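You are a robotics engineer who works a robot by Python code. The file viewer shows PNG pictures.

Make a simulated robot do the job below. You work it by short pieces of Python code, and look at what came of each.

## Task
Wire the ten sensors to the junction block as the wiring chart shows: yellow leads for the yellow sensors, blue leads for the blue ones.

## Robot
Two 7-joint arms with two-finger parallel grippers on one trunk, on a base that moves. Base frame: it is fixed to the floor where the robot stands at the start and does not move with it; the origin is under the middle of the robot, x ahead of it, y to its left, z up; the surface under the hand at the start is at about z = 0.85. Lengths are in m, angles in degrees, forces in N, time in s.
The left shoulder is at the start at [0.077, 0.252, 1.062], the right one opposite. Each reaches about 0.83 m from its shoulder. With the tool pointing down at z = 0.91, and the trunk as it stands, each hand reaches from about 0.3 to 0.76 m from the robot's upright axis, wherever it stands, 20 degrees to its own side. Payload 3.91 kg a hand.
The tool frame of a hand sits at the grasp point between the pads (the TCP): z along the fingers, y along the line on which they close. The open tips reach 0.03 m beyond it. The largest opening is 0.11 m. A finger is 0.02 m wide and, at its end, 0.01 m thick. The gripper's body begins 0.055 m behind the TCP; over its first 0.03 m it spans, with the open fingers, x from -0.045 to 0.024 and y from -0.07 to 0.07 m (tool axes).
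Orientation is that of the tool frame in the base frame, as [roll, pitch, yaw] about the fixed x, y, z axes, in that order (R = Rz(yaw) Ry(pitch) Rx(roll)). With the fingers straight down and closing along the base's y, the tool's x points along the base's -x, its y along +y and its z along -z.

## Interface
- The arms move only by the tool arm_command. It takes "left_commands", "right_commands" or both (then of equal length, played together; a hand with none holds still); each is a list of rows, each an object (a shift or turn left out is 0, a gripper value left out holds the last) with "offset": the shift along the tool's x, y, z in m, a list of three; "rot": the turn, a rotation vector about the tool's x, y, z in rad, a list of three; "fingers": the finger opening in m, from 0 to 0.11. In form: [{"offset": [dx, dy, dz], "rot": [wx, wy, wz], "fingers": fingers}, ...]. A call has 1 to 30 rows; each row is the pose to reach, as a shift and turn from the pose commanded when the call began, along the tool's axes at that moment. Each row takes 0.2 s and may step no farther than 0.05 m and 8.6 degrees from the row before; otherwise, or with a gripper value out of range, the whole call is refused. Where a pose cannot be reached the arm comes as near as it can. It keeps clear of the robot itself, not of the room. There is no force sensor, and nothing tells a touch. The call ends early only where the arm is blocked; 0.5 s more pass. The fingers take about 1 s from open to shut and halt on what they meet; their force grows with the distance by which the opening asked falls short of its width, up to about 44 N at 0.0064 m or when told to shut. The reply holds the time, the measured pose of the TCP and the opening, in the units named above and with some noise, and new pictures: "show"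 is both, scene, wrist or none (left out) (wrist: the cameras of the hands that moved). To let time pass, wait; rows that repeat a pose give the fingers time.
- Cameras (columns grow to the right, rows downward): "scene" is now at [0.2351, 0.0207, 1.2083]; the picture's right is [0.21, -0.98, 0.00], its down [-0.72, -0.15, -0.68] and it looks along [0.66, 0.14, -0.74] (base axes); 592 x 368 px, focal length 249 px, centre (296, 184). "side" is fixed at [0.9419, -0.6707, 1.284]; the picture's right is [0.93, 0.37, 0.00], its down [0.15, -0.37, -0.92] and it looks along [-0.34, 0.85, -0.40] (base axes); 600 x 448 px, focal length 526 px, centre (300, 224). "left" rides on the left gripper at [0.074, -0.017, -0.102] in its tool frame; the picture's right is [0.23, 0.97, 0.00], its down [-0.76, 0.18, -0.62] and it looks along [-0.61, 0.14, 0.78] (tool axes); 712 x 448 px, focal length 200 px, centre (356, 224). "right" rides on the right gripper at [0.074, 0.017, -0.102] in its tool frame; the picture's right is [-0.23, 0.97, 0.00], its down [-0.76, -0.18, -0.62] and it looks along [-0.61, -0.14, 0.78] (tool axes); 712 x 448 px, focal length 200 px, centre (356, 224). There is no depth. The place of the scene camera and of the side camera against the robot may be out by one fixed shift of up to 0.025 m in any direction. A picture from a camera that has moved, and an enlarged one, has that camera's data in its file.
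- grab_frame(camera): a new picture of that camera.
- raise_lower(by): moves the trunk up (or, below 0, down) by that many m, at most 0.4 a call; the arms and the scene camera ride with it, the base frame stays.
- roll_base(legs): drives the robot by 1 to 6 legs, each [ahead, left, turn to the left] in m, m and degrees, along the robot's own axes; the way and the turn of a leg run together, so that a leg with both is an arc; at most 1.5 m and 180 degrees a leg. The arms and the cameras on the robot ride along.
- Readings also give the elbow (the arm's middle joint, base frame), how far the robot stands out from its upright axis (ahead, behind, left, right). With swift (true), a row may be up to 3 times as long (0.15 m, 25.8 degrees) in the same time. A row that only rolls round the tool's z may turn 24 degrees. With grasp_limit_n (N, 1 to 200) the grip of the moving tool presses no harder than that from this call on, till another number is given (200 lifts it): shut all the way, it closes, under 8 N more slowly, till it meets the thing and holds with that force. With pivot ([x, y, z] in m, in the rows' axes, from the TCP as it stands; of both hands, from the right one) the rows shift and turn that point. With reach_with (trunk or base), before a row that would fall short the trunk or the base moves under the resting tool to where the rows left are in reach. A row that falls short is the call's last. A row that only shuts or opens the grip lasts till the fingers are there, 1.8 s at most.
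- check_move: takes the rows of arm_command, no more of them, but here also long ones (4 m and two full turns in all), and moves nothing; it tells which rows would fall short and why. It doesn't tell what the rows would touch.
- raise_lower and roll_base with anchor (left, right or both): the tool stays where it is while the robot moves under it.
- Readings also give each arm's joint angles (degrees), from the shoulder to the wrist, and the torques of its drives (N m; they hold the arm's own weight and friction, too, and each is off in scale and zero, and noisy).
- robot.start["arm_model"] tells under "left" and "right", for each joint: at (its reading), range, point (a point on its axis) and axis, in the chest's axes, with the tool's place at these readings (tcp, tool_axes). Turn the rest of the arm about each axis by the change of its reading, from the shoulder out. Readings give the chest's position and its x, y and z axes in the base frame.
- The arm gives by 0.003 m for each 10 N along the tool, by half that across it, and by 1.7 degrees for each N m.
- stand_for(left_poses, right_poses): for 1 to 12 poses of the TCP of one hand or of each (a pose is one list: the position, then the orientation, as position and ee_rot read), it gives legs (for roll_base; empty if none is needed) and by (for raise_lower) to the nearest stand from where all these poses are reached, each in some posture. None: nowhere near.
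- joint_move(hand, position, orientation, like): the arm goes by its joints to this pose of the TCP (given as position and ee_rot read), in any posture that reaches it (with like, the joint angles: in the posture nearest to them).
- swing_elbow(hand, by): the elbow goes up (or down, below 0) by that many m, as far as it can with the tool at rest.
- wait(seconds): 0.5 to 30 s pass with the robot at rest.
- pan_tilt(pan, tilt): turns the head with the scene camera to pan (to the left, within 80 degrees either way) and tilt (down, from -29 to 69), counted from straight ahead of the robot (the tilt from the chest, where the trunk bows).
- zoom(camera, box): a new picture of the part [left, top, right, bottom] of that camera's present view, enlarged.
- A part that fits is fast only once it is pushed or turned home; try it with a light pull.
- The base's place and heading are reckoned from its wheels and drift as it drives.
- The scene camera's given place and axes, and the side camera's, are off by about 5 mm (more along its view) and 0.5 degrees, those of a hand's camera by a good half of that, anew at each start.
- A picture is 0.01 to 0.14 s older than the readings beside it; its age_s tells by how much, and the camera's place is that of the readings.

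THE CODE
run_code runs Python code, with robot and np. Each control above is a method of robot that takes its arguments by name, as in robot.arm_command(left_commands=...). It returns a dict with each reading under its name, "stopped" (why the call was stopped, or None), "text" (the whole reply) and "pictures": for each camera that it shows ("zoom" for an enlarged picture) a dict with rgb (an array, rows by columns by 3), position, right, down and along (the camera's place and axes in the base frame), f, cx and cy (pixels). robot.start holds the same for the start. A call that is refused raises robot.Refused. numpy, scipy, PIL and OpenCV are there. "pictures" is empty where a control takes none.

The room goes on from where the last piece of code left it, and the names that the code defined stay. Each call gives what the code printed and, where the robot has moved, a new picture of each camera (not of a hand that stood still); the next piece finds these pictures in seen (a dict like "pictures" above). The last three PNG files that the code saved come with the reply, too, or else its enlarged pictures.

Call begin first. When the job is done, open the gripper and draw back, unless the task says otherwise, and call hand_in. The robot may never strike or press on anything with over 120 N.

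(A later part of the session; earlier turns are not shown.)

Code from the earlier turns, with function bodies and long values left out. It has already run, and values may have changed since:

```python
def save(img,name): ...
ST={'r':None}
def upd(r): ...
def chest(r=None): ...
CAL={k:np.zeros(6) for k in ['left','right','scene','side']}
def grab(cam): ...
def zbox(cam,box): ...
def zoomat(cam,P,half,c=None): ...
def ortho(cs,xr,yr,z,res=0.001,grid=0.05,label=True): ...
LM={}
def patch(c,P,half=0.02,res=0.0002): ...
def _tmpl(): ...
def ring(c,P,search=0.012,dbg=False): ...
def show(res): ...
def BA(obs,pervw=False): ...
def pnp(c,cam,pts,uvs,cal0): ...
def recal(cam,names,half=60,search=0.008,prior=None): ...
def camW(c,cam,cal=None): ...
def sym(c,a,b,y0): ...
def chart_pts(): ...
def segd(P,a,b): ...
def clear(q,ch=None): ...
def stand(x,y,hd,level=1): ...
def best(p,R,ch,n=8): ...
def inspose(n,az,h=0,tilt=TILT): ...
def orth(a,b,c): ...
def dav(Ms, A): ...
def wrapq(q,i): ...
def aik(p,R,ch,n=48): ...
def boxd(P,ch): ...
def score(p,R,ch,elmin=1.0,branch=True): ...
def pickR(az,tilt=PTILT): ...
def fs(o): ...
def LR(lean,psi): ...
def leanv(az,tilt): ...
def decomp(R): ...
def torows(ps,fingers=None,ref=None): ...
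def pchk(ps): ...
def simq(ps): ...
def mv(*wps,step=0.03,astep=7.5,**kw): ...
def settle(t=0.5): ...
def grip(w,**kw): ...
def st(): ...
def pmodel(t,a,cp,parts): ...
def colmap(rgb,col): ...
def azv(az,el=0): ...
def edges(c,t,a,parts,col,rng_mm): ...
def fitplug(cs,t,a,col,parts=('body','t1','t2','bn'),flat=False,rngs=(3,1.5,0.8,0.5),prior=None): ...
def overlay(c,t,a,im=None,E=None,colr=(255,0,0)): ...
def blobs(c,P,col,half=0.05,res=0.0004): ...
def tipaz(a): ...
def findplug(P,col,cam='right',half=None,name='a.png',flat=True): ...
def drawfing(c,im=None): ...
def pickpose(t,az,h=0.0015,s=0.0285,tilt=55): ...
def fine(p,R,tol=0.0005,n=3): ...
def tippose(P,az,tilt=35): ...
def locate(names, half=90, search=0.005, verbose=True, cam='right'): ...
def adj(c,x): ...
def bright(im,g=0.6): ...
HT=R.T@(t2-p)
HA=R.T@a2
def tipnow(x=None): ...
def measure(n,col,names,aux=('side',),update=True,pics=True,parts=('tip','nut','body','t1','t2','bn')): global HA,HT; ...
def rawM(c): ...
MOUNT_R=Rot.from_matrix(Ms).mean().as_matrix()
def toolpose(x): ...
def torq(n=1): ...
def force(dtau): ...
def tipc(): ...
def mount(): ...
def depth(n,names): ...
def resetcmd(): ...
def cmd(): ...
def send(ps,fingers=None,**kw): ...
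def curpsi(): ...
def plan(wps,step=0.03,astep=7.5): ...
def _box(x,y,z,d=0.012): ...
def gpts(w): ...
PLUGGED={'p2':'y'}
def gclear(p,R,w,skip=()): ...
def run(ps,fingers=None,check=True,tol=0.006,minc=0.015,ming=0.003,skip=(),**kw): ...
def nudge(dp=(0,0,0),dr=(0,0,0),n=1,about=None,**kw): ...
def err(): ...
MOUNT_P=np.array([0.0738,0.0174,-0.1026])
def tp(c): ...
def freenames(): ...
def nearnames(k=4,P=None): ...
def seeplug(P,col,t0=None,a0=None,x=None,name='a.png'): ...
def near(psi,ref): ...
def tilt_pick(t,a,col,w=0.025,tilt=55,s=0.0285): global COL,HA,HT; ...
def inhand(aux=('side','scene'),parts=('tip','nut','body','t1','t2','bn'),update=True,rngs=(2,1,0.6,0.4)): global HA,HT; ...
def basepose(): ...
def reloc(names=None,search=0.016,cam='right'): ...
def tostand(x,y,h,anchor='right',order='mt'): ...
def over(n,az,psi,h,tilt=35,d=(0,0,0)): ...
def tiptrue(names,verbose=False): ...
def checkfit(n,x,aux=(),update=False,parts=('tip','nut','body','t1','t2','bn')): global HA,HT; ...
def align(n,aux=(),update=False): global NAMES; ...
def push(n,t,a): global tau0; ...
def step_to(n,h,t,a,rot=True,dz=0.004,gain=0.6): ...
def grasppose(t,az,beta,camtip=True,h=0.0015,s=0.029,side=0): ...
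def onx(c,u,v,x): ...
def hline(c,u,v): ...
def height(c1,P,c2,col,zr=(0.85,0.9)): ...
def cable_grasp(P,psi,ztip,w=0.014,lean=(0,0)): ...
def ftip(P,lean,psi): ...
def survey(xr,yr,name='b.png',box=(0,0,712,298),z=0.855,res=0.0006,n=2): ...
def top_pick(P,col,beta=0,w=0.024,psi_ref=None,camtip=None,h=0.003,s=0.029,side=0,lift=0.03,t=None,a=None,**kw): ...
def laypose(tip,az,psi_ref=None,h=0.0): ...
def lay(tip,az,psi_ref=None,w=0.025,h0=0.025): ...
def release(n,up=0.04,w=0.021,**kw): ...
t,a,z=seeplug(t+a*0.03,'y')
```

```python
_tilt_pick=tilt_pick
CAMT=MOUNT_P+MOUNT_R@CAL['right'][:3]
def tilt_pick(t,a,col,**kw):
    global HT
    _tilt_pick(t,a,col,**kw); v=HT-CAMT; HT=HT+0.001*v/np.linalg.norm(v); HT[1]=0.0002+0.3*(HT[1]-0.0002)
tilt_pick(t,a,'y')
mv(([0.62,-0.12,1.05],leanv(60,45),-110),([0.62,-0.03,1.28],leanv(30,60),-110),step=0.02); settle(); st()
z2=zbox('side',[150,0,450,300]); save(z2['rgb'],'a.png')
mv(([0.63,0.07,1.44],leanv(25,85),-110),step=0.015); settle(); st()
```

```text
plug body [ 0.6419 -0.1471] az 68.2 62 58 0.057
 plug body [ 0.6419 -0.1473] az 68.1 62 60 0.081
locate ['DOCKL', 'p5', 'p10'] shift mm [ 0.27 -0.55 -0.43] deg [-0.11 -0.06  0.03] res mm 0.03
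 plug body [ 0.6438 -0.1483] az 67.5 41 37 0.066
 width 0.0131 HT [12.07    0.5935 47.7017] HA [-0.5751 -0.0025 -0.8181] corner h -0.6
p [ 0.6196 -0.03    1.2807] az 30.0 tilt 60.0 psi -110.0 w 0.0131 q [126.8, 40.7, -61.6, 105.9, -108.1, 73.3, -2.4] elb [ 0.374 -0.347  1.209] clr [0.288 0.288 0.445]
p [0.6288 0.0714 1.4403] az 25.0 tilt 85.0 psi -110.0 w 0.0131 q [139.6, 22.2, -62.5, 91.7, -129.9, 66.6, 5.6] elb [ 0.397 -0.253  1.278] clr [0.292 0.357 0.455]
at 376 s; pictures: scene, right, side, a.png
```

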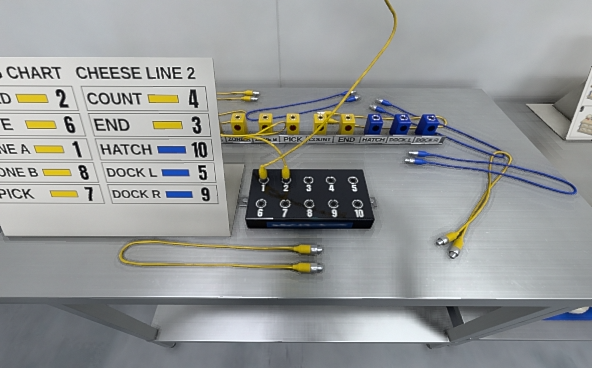

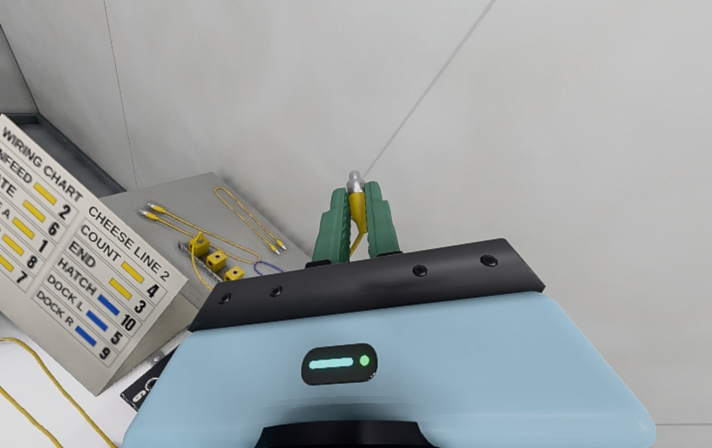

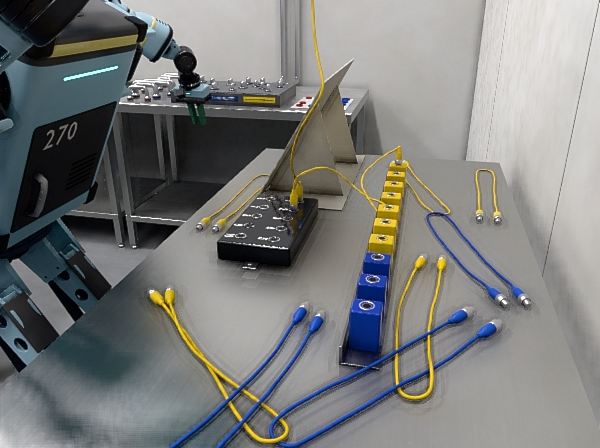

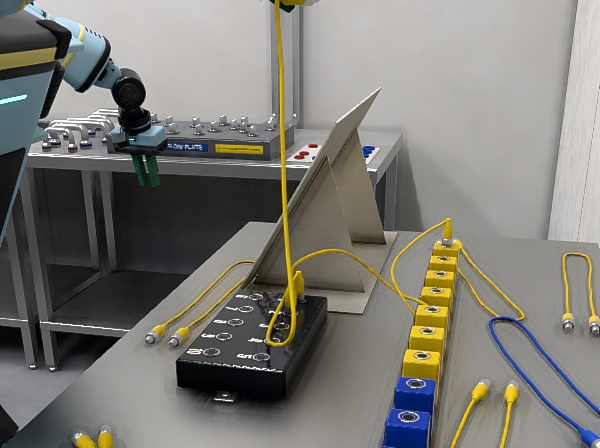

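```python
mv(([0.66,0.17,1.49],leanv(35,88),-110),step=0.012); settle(); st()
z2=zbox('side',[200,40,420,240]); save(z2['rgb'],'a.png')
z2=zbox('scene',[180,20,440,230]); save(z2['rgb'],'b.png')
```

```text
p [0.6598 0.1693 1.4901] az 35.0 tilt 88.0 psi -110.0 w 0.0131 q [141.8, 4.6, -58.8, 65.8, -126.3, 53.9, 1.5] elb [ 0.404 -0.155  1.298] clr [0.294 0.377 0.408]
at 380 s; pictures: scene, right, side, a.png, b.png
```

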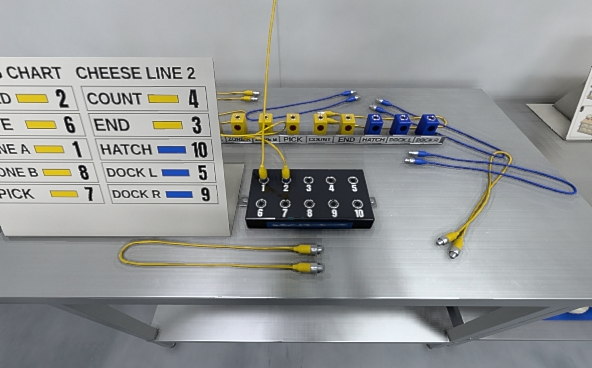

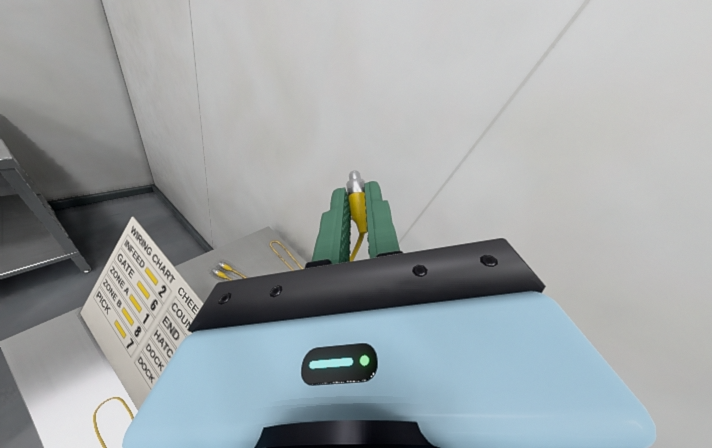

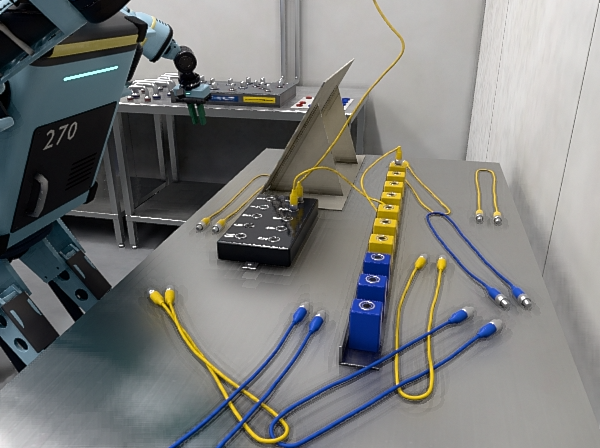

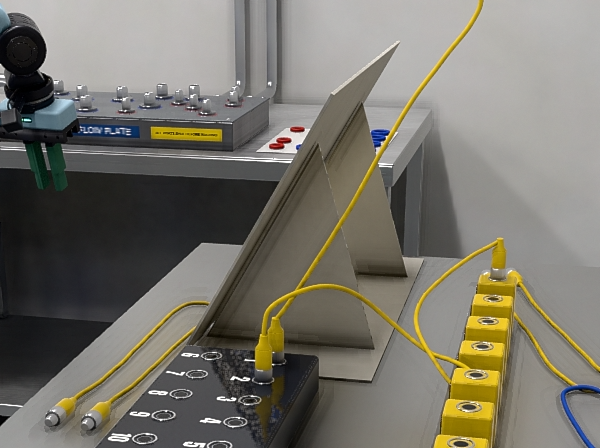

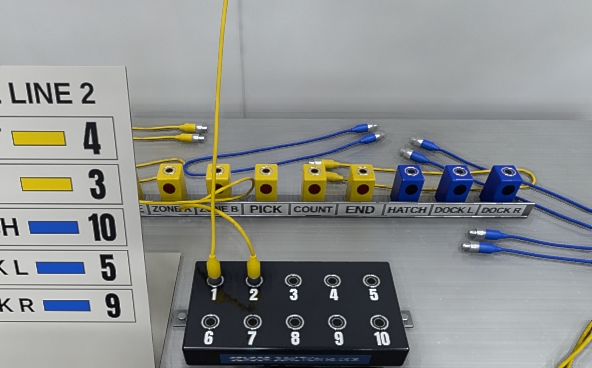

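```python
mv(([0.72,0.17,1.47],leanv(40,80),-110),step=0.012)
print(fs(score(*cmd(),stand(0.16,0.184,22))),fs(score(*cmd(),stand(0.16,0.184,0))))
tostand(0.16,0.184,22); st()
ps=plan([([0.80,0.36,1.36],leanv(65,70),-120),([0.81,0.42,1.24],leanv(80,65),-130)]); print(pchk(ps),np.array([clear(q) for q in simq(ps)]).min(0))
```

```text
1.5  1.7
base [ 0.161  0.187 22.145] None
p [0.7173 0.1698 1.469 ] az 40.1 tilt 80.0 psi -110.0 w 0.0131 q [141.4, 44.1, -50.2, 101.2, -112.9, 80.9, 8.6] elb [ 0.604 -0.143  1.263] clr [0.285 0.345 0.341]
every row is in reach [0.0809 0.2324 0.1883]
at 392 s; pictures: scene, right, left, side
```

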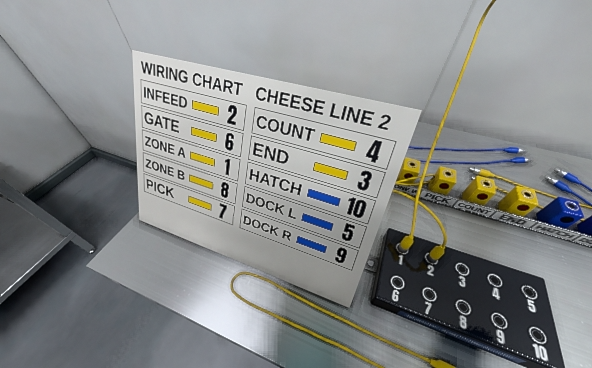

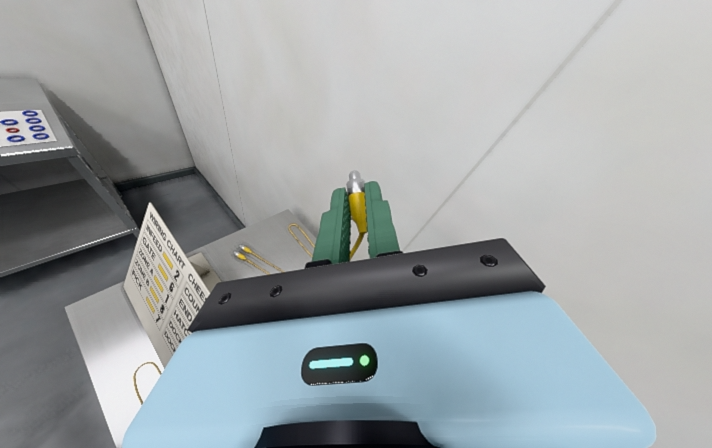

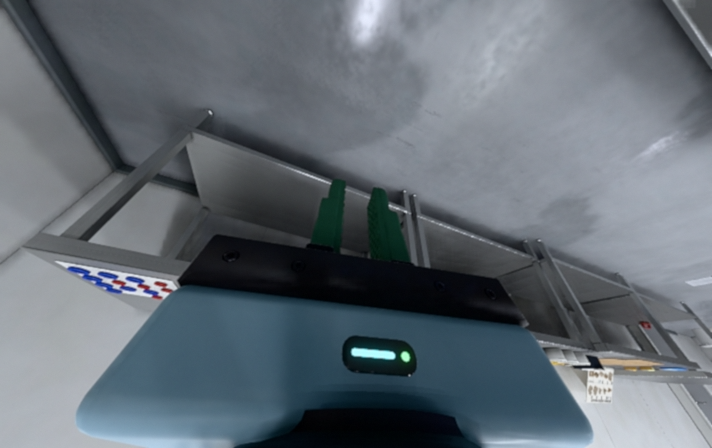

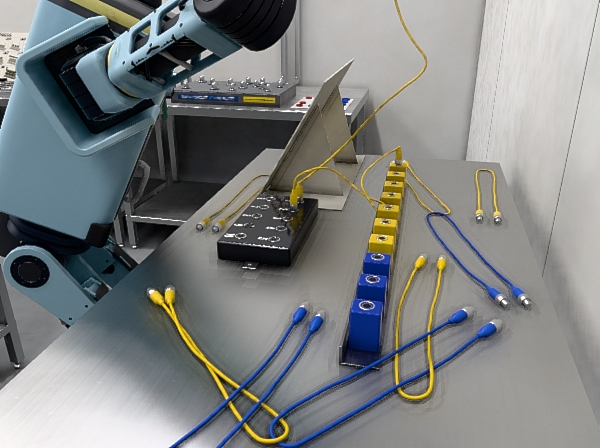

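```python
mv(([0.73,0.38,1.39],leanv(65,72),-120),([0.75,0.45,1.29],leanv(80,70),-130),step=0.012,minc=0.04); settle(); st()
z2=zbox('side',[240,60,480,260]); save(z2['rgb'],'a.png')
```

```text
p [0.751 0.449 1.291] az 80.0 tilt 70.0 psi -130.0 w 0.0131 q [117.1, 13.1, -48.3, 73.7, -101.4, 59.9, 28.1] elb [0.638 0.041 1.162] clr [0.074 0.243 0.251]
at 399 s; pictures: scene, right, side, a.png
```

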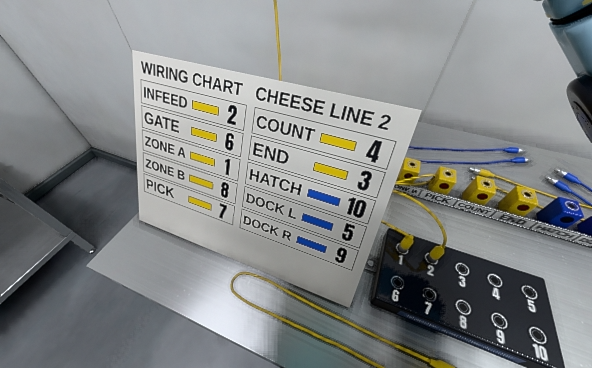

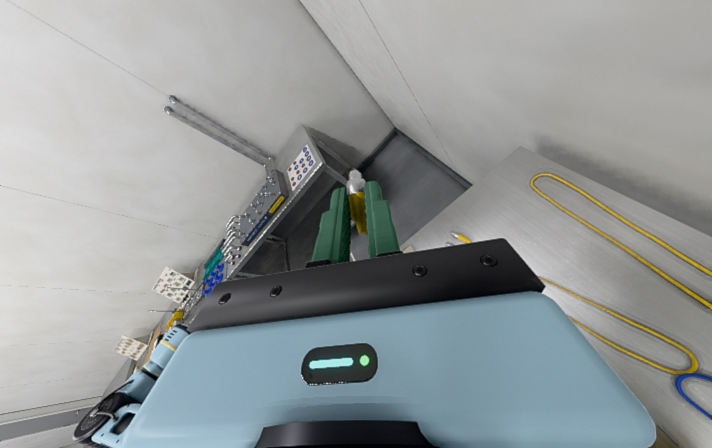

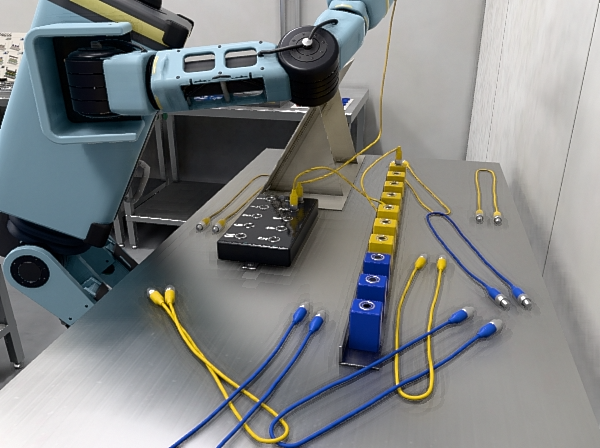

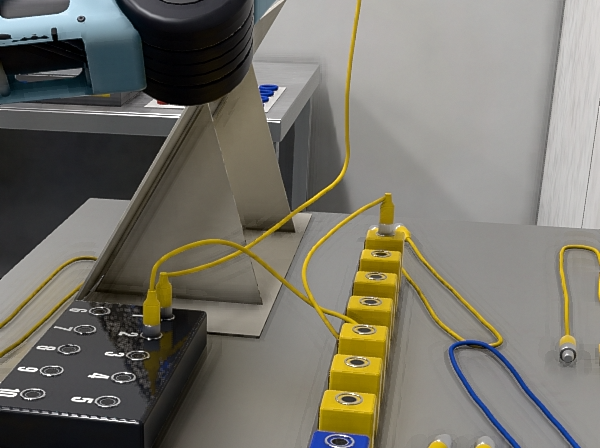

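```python
mv(([0.77,0.42,1.17],leanv(90,58),-130),step=0.012,minc=0.03); settle(); st()
z2=zbox('side',[280,80,480,250]); save(z2['rgb'],'a.png')
mv(([0.77,0.30,1.12],leanv(95,40),-200),([0.77,0.23,1.06],leanv(95,35),-265),step=0.015,minc=0.03); settle(); st()
z2=zbox('side',[280,80,480,250]); save(z2['rgb'],'b.png')
reloc()
```

```text
p [0.7694 0.4186 1.1704] az 90.0 tilt 58.0 psi -130.0 w 0.0131 q [108.9, 16.7, -49.6, 71.6, -91.7, 68.2, 20.0] elb [0.642 0.024 1.114] clr [0.057 0.196 0.2  ]
p [0.7704 0.2291 1.0612] az 95.0 tilt 35.0 psi -265.0 w 0.0131 q [102.0, 41.5, -54.2, 89.9, -85.0, 84.9, 152.5] elb [ 0.632 -0.119  1.088] clr [0.07  0.171 0.221]
reloc ['ZONEA', 'GATE'] [ 1.1 -1.3 -0.8] [-0.03  0.   -0.12] res 0.03 base [ 0.162  0.187 22.022]
at 410 s; pictures: scene, right, side, a.png, b.png
```

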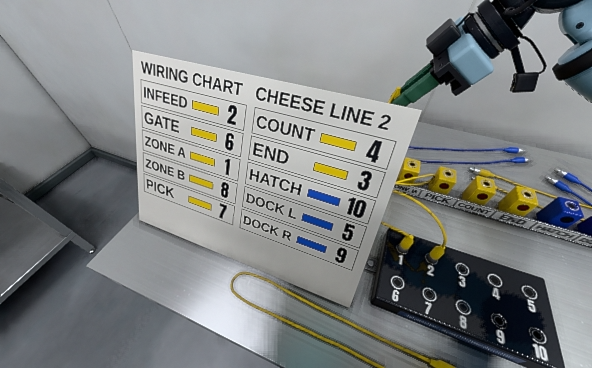

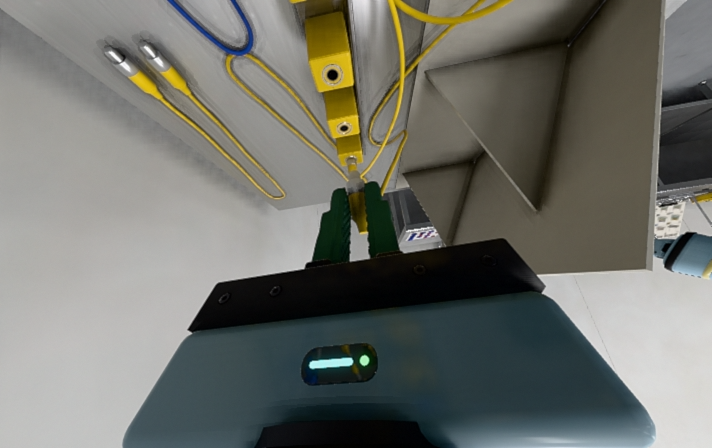

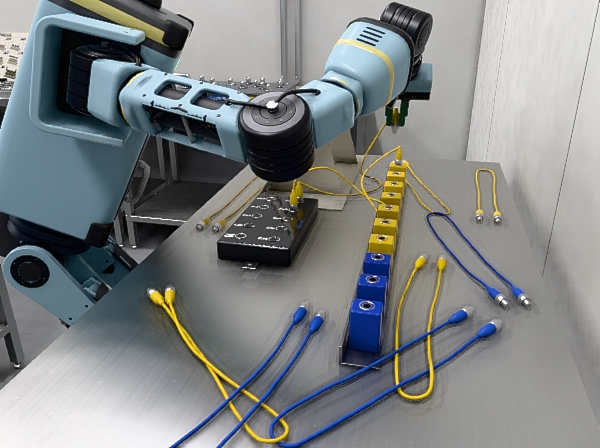

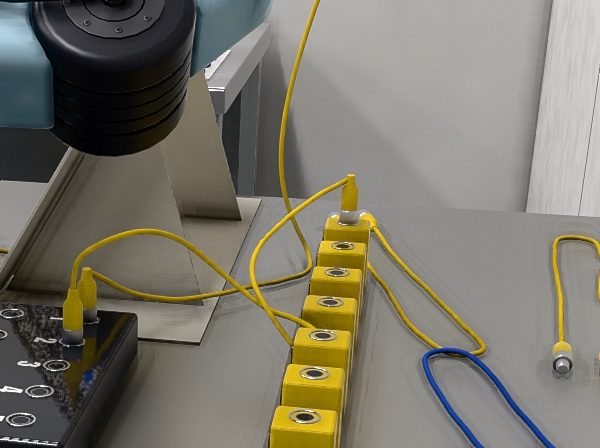

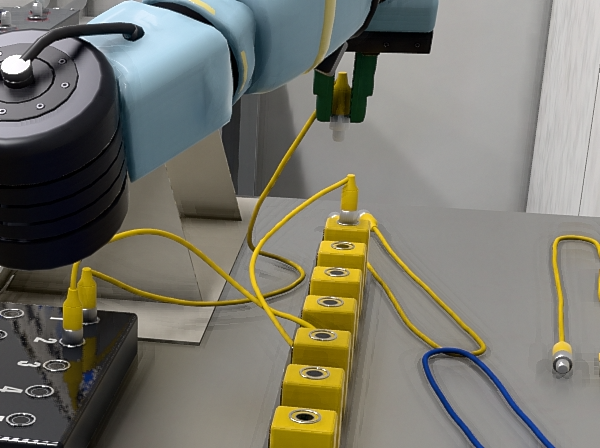

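```python
def elbow(by):
    r=upd(robot.swing_elbow(hand='right',by=by)); settle(); 
    if np.linalg.norm(err()[0])>4: resetcmd()
elbow(0.10); st()
mv(over('ZONEA',97,-263,0.018),step=0.015,minc=0.03); st()
t,a=align('ZONEA',aux=('side',),update=False)
```

```text
p [0.7735 0.228  1.0616] az 94.9 tilt 35.0 psi -265.1 w 0.0131 q [127.8, 46.9, -94.2, 89.9, -63.7, 64.3, 146.5] elb [ 0.625 -0.147  1.194] clr [0.071 0.27  0.221]
p [0.7798 0.2234 0.9749] az 97.0 tilt 35.0 psi -263.0 w 0.0131 q [118.6, 47.3, -95.6, 88.8, -66.2, 58.2, 139.2] elb [ 0.628 -0.147  1.152] clr [0.094 0.216 0.211]
locate ['ZONEA', 'ZONEB'] shift mm [-0.09  1.49 -0.03] deg [-0.    0.    0.06] res mm 0.02
 fit 121 67 0.212 change mm [ 0.45  0.24 -0.15] tip-socket [ 0.19  1.52 16.39] lean [-0.5  0.4]
 at [0.32 0.9  9.56] [-0.1  0.1] ['ZONEA', 'ZONEB']
 at [ 0.66 -0.08  4.62] [-0.1  0.2] ['ZONEA', 'ZONEB']
 fit 116 66 0.216 change mm [ 0.37 -0.16 -0.02] tip-socket [ 1.03 -0.24  4.6 ] lean [-0.8  0.2]
at 417 s; pictures: scene, right, side, m.png
```

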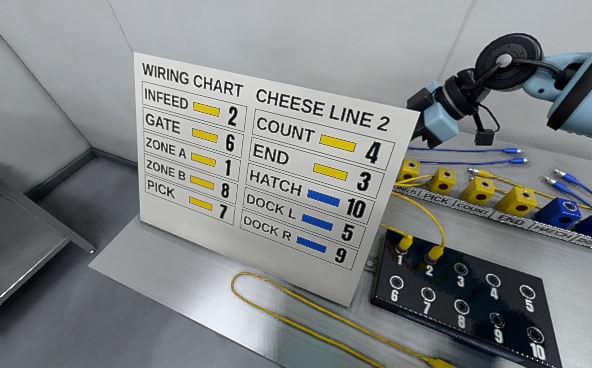

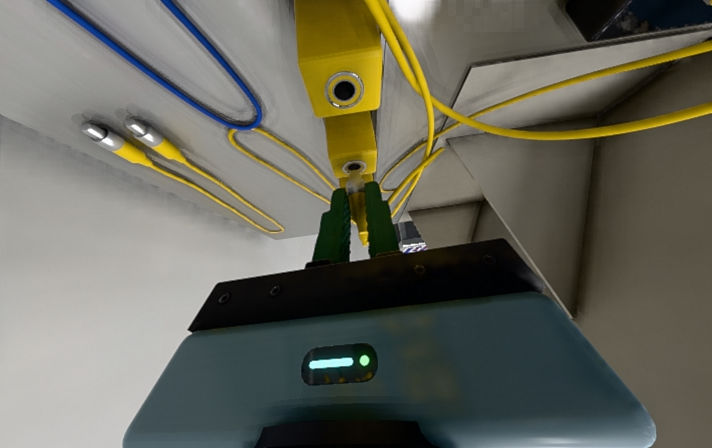

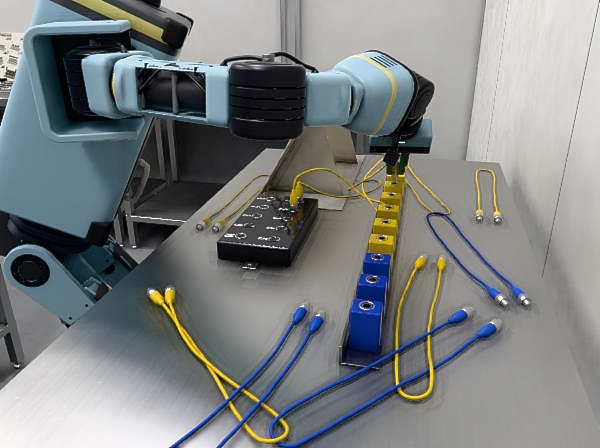

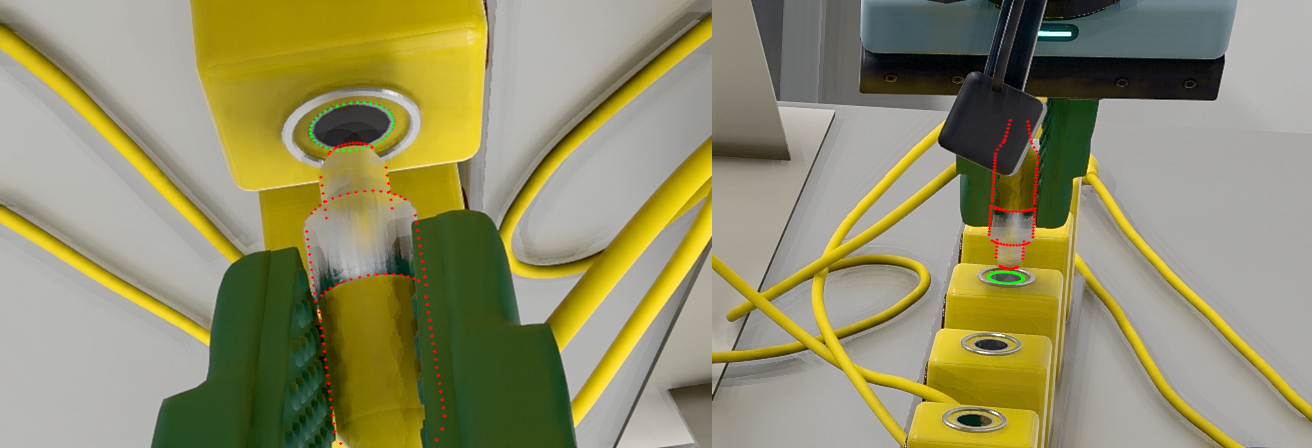

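```python
t=t+[0.0003,0,0]
push('ZONEA',t,a); release('ZONEA',up=0.06,minc=0.03)
mv(([0.84,0.14,1.08],leanv(80,20),-170),([0.88,0.2,1.04],leanv(80,25),-95),minc=0.03,fingers=0.014); settle(); st()
survey((0.66,1.06),(0.08,0.64),z=0.852)
```

```text
enter [-0.05  0.01 -1.92] F [1.7 3.3 2.1]
 cmd -7.5 [ 0.02 -0.78 -3.07] F [1.7 2.9 5.5] 1
 cmd -11.5 [ 0.01  0.27 -5.55] F [1.2 0.7 9.7] 1
 cmd -15.5 [-0.06 -0.53 -9.03] F [1.7 0.4 8.9] 1
 cmd -19.5 [-0.02  0.05 -9.86] F [-0.4 -1.  14.1] 1
 pull [ 0.12 -0.49 -9.29] F [-0.1  3.2 -2.4]
 fit 38 22 0.175 change mm [0.79 0.04 0.07] tip-socket [ 0.78 -0.72 -8.79] lean [-1.3 -0.3]
p [0.8823 0.1993 1.0413] az 80.0 tilt 25.0 psi -95.0 w 0.0144 q [119.0, 36.4, -81.7, 62.8, -79.3, 78.8, -37.1] elb [ 0.648 -0.085  1.166] clr [0.171 0.242 0.121]
at 436 s; pictures: scene, right, side, m.png, b.png
```

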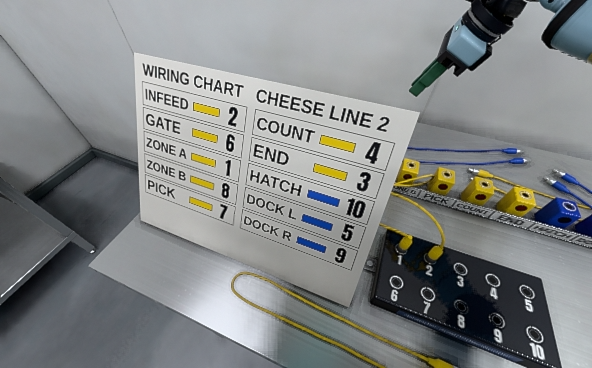

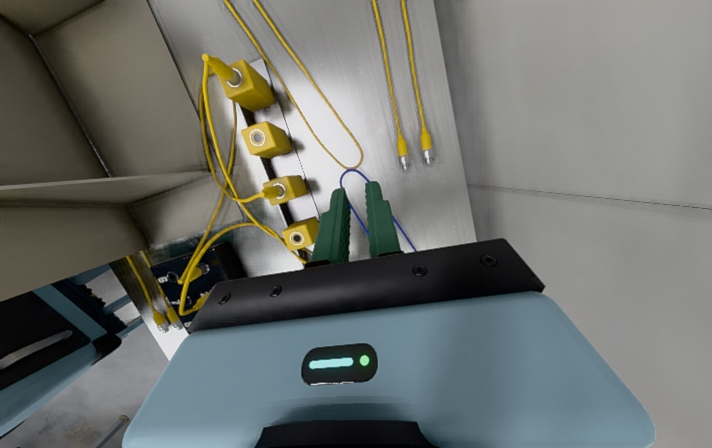

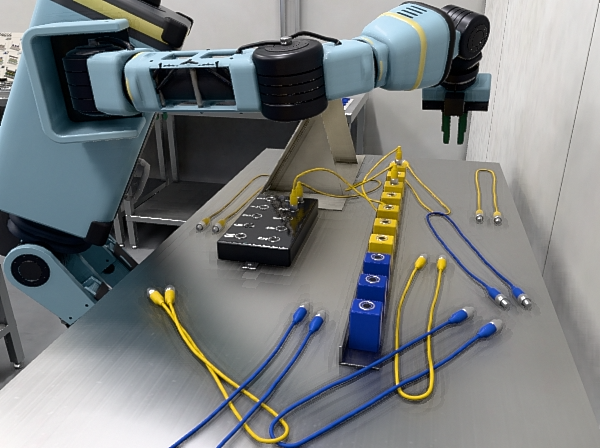

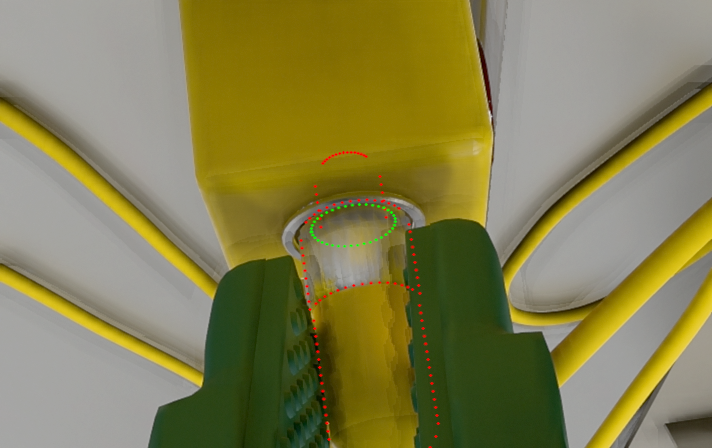

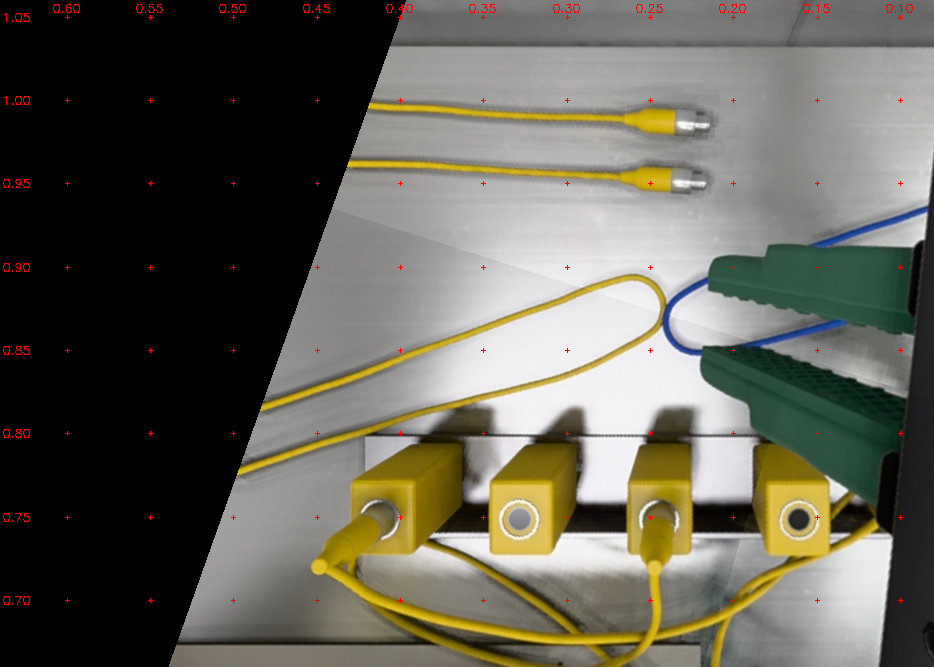

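```python
for s_ in [(0.16,0.184,22,1),(0.21,0.22,25,1),(0.225,0.26,29,1)]:
    ch=stand(*s_); p,l,psi=pickpose(np.array([0.89,0.33,0.857]),95)
    print(s_,[fs(score(*inspose('GATE',az),ch)) for az in(110,125,140)],fs(score(p,LR(l,psi),ch)),fs(score(np.array([0.893,0.268,0.88]),LR([0,0],-75),ch)),fs(score(np.array([0.987,0.245,0.88]),LR(leanv(80,20),-90),ch)))
for az in(110,120,130,140):
    p,R=inspose('GATE',az,-0.01); print(az,gclear(p,R,0.021))
tostand(0.22,0.24,27); 
mv(([0.89,0.25,0.96],[0,0],-75),minc=0.03); settle(); st()
try: reloc()
except RuntimeError as e: print(e)
c=grab('right'); z=zoomat('right',[0.88,0.28,0.852],110,c)
save(ortho([c,z],(0.81,0.96),(0.18,0.39),0.851,0.00025,0.02),'a.png')
```

```text
(0.16, 0.184, 22, 1) [' 2.0', ' 2.0', ' 1.0']  0.5  --   -- 
(0.21, 0.22, 25, 1) [' 2.0', ' 2.0', ' 2.0']  1.6  1.8  0.7
(0.225, 0.26, 29, 1) [' 1.9', ' 2.0', ' 2.0']  1.8  1.9  2.0
110 (0.0071, 'sens')
120 (0.0071, 'sens')
130 (0.0071, 'sens')
140 (0.0071, 'sens')
base [ 0.221  0.233 26.922] None
p [0.8917 0.2496 0.9589] az 0.0 tilt 0.0 psi -75.0 w 0.0144 q [119.9, 39.9, -92.5, 75.2, -87.6, 90.2, -42.8] elb [ 0.721 -0.006  1.147] clr [0.129 0.229 0.1  ]
reloc ['GATE', 'ZONEB', 'p3', 'p4'] [0.3 1.1 0. ] [ 0.02 -0.06 -0.02] res 0.03 base [ 0.221  0.234 26.902]
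at 442 s; pictures: scene, right, left, side, a.png
```

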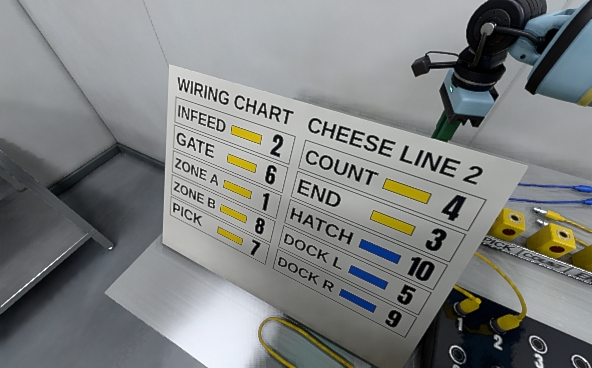

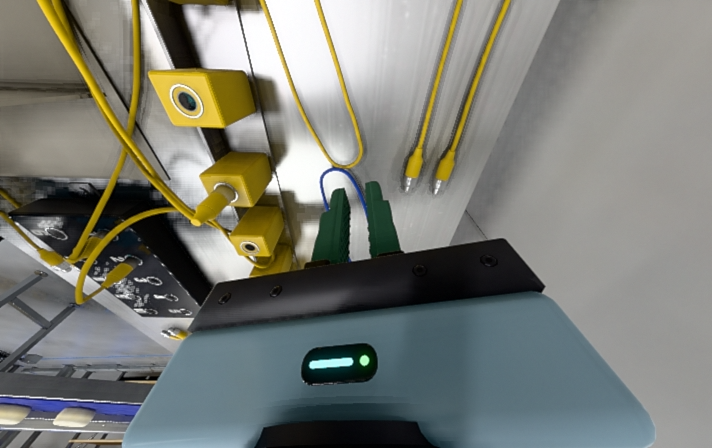

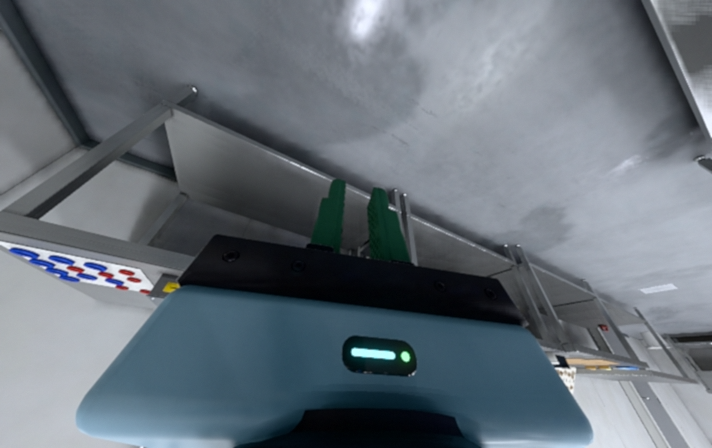

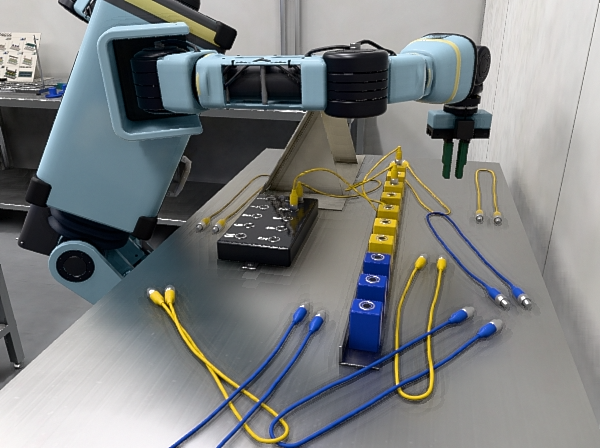

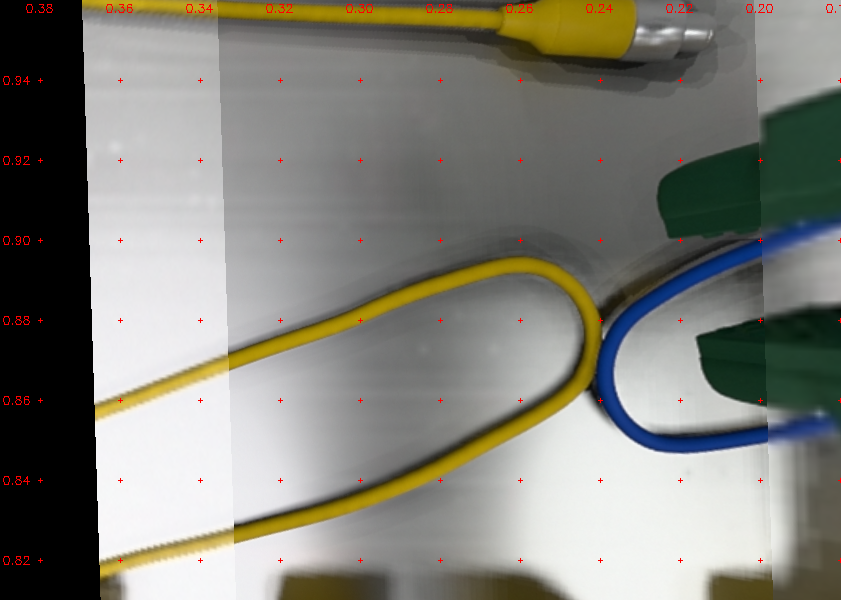

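```python
cable_grasp([0.893,0.264],-82,0.8497)
if ST['r']['right_grip_width']>0.002:
    mv(([0.92,0.25,0.95],leanv(30,5),-82),([0.97,0.16,0.96],leanv(10,15),-85),([0.95,0.03,0.94],leanv(0,12),-88),step=0.01); settle(); st()
z2=zoomat('side',[0.89,0.25,0.87],100); save(z2['rgb'],'b.png')
```

```text
width 0.0028 bias [-1.1076  0.8462  0.6401]
p [0.9493 0.0312 0.9387] az 0.0 tilt 12.0 psi -88.0 w 0.0028 q [119.0, 67.4, -94.6, 82.9, -97.3, 78.6, -48.6] elb [ 0.664 -0.154  1.138] clr [0.201 0.21  0.061]
at 456 s; pictures: scene, right, side, a.png, b.png
```

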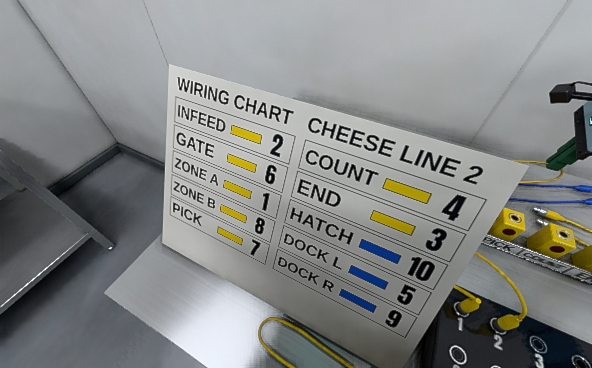

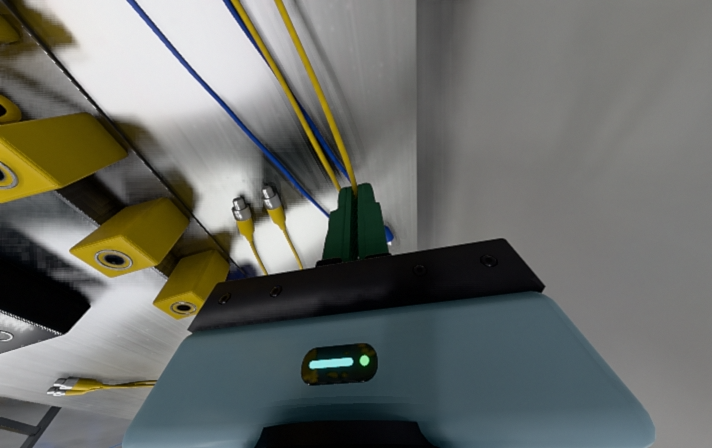

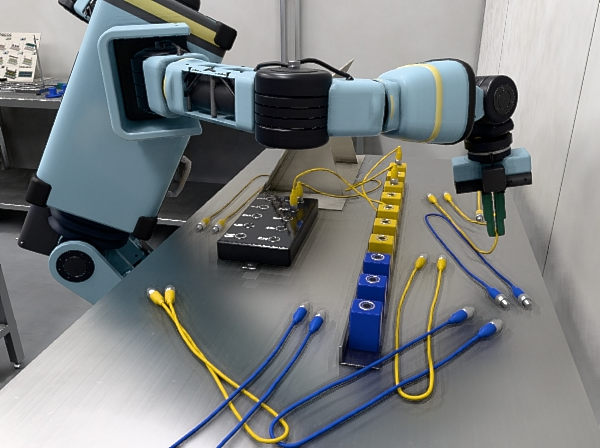

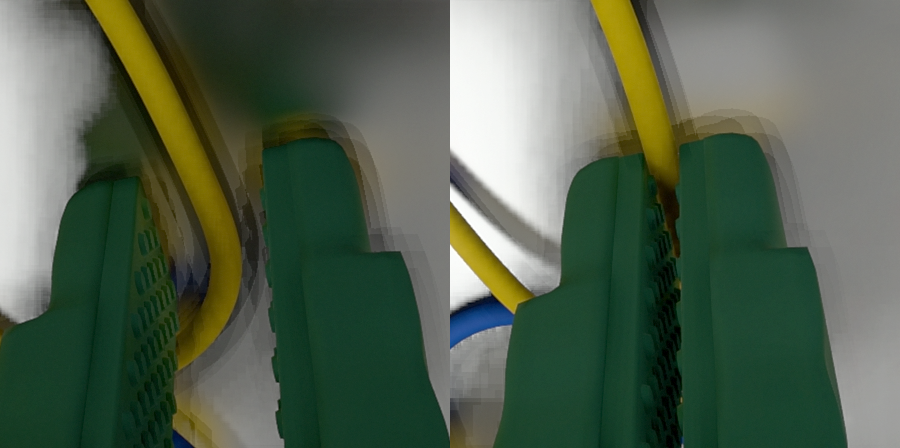

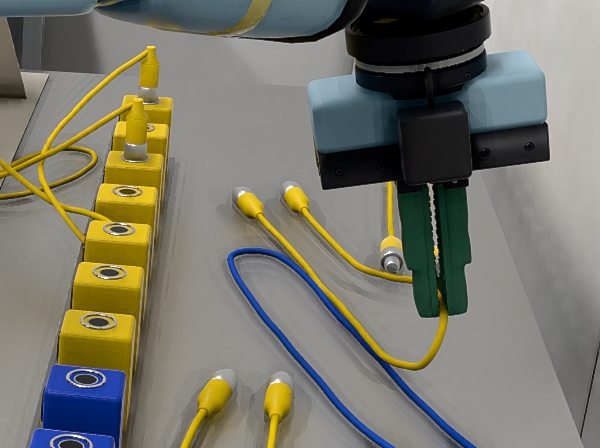

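```python
mv(([0.945,0.02,0.895],leanv(0,12),-88),step=0.01); grip(0.016); nudge([0,0,0.07],n=4)
mv(([0.90,0.27,0.98],leanv(110,30),-70),fingers=0.024,minc=0.03); settle(); st()
t1,a1,z=seeplug([0.86,0.33],'y',name='b.png')
t2,a2,z=seeplug([0.905,0.36],'y')
for t,a in((t1,a1),(t2,a2)):
    p,l,psi=pickpose(t,tipaz(a)); print(gclear(p,LR(l,psi),0.024),fs(score(p,LR(l,psi),chest())))
```

```text
p [0.9002 0.2717 0.9806] az 110.0 tilt 30.0 psi -70.0 w 0.0239 q [115.0, 45.2, -84.6, 69.1, -66.7, 78.2, -61.2] elb [ 0.716 -0.038  1.13 ] clr [0.153 0.21  0.07 ]
 plug body [0.8663 0.3155] az 108.2 65 64 0.07
 plug body [0.8996 0.3326] az 101.1 59 59 0.058
(0.0231, 'sens')  1.6
(0.047, 'sens')  1.6
at 463 s; pictures: scene, right, side, b.png, a.png
```

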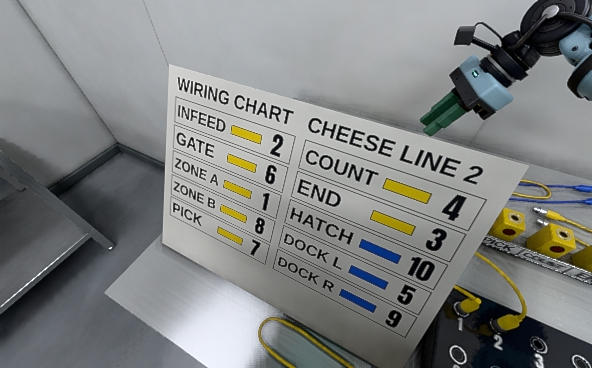

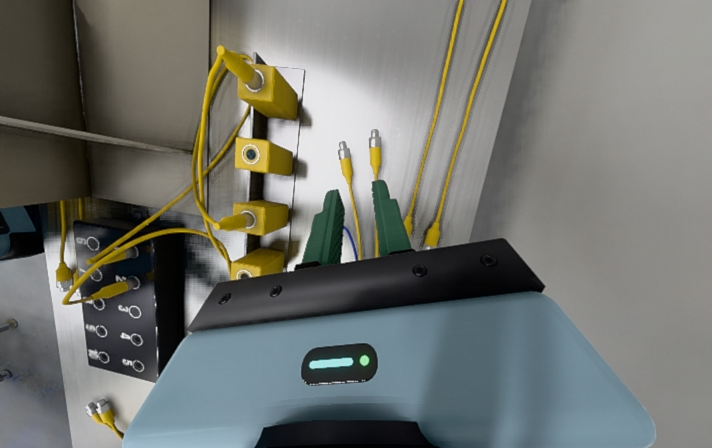

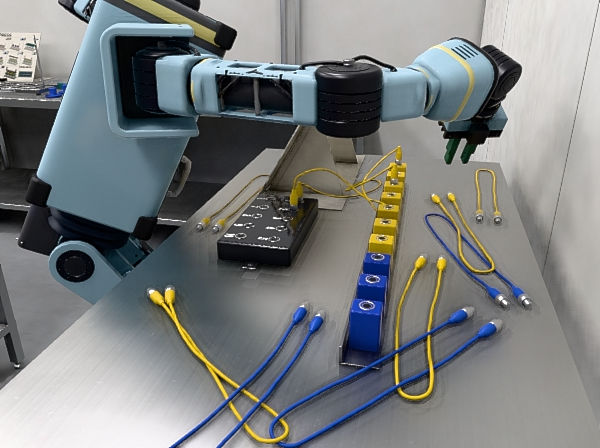

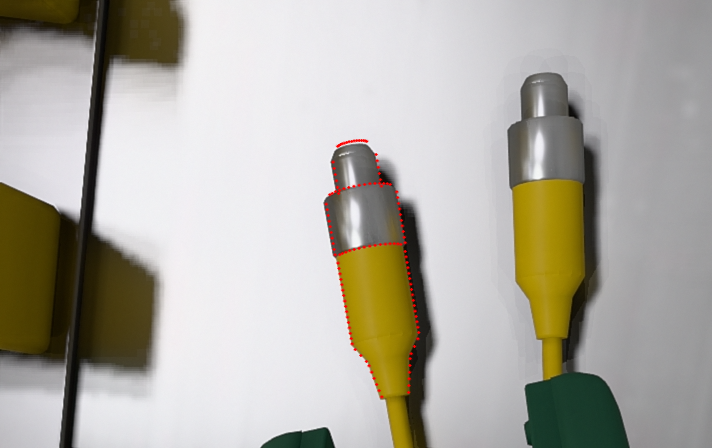

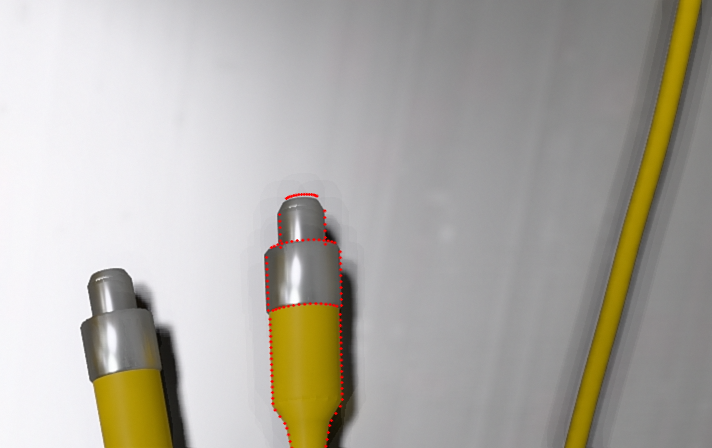

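```python
tilt_pick(t1,a1,'y')
mv(([0.87,0.26,1.02],leanv(105,40),-80),([0.85,0.18,1.06],leanv(110,20),-170),([0.80,0.16,1.03],leanv(115,35),-245),minc=0.03,step=0.02); settle(); st()
x,got=locate(['ZONEB','GATE','PICK','p3','p4','p6','p7','p8'])
for n in got:
    z=adj(zoomat('right',LM[n],60),x); o=ring(z,LM[n],0.004); print(n,round(o['rad']*1000,3),(o['Q']-LM[n])*1000,o['res'],np.linalg.norm(LM[n]-z['position']))
inhand(aux=('side',),update=False)
```

```text
plug body [0.8658 0.3157] az 108.2 65 60 0.076
 plug body [0.8663 0.3148] az 108.5 65 52 0.096
locate ['GATE'] shift mm [ 1.21  0.42 -0.3 ] deg [-0.   -0.02 -0.01] res mm 0.0
 plug body [0.8653 0.314 ] az 108.0 46 35 0.126
 width 0.0135 HT [11.146   0.4445 50.0362] HA [-0.5735 -0.0029 -0.8192] corner h 1.5
p [0.8006 0.1612 1.0301] az 115.0 tilt 35.0 psi -245.0 w 0.0132 q [127.2, 71.1, -95.5, 99.2, -55.1, 76.8, 117.3] elb [ 0.649 -0.17   1.163] clr [0.135 0.242 0.168]
locate ['ZONEB', 'GATE', 'p6', 'p7'] shift mm [ 0.91 -0.4  -1.15] deg [0.02 0.04 0.02] res mm 0.02
ZONEB 5.586 [-0.027  -0.0136  0.    ] 3.331040562416625e-05 0.21561871408429842
GATE 5.609 [ 0.0252 -0.0383  0.    ] 3.304673115713754e-05 0.31766020424154734
p6 5.589 [ 0.0144 -0.0458  0.    ] 2.911383056369701e-05 0.3760458250432068
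p7 5.588 [-0.0171 -0.0068  0.    ] 3.1593644619309206e-05 0.3637170749049851
locate ['ZONEB', 'p6', 'p7'] shift mm [ 0.82 -0.63 -0.83] deg [ 0.02 -0.01 -0.02] res mm 0.02
fit 103 68 0.177 HT [10.7482  0.2433 50.9481] -> [ 9.9844 -0.414  51.0834] HA [-0.5735 -0.0029 -0.8192] -> [-0.5433  0.0158 -0.8394]
at 478 s; pictures: scene, right, side, a.png, m.png
```

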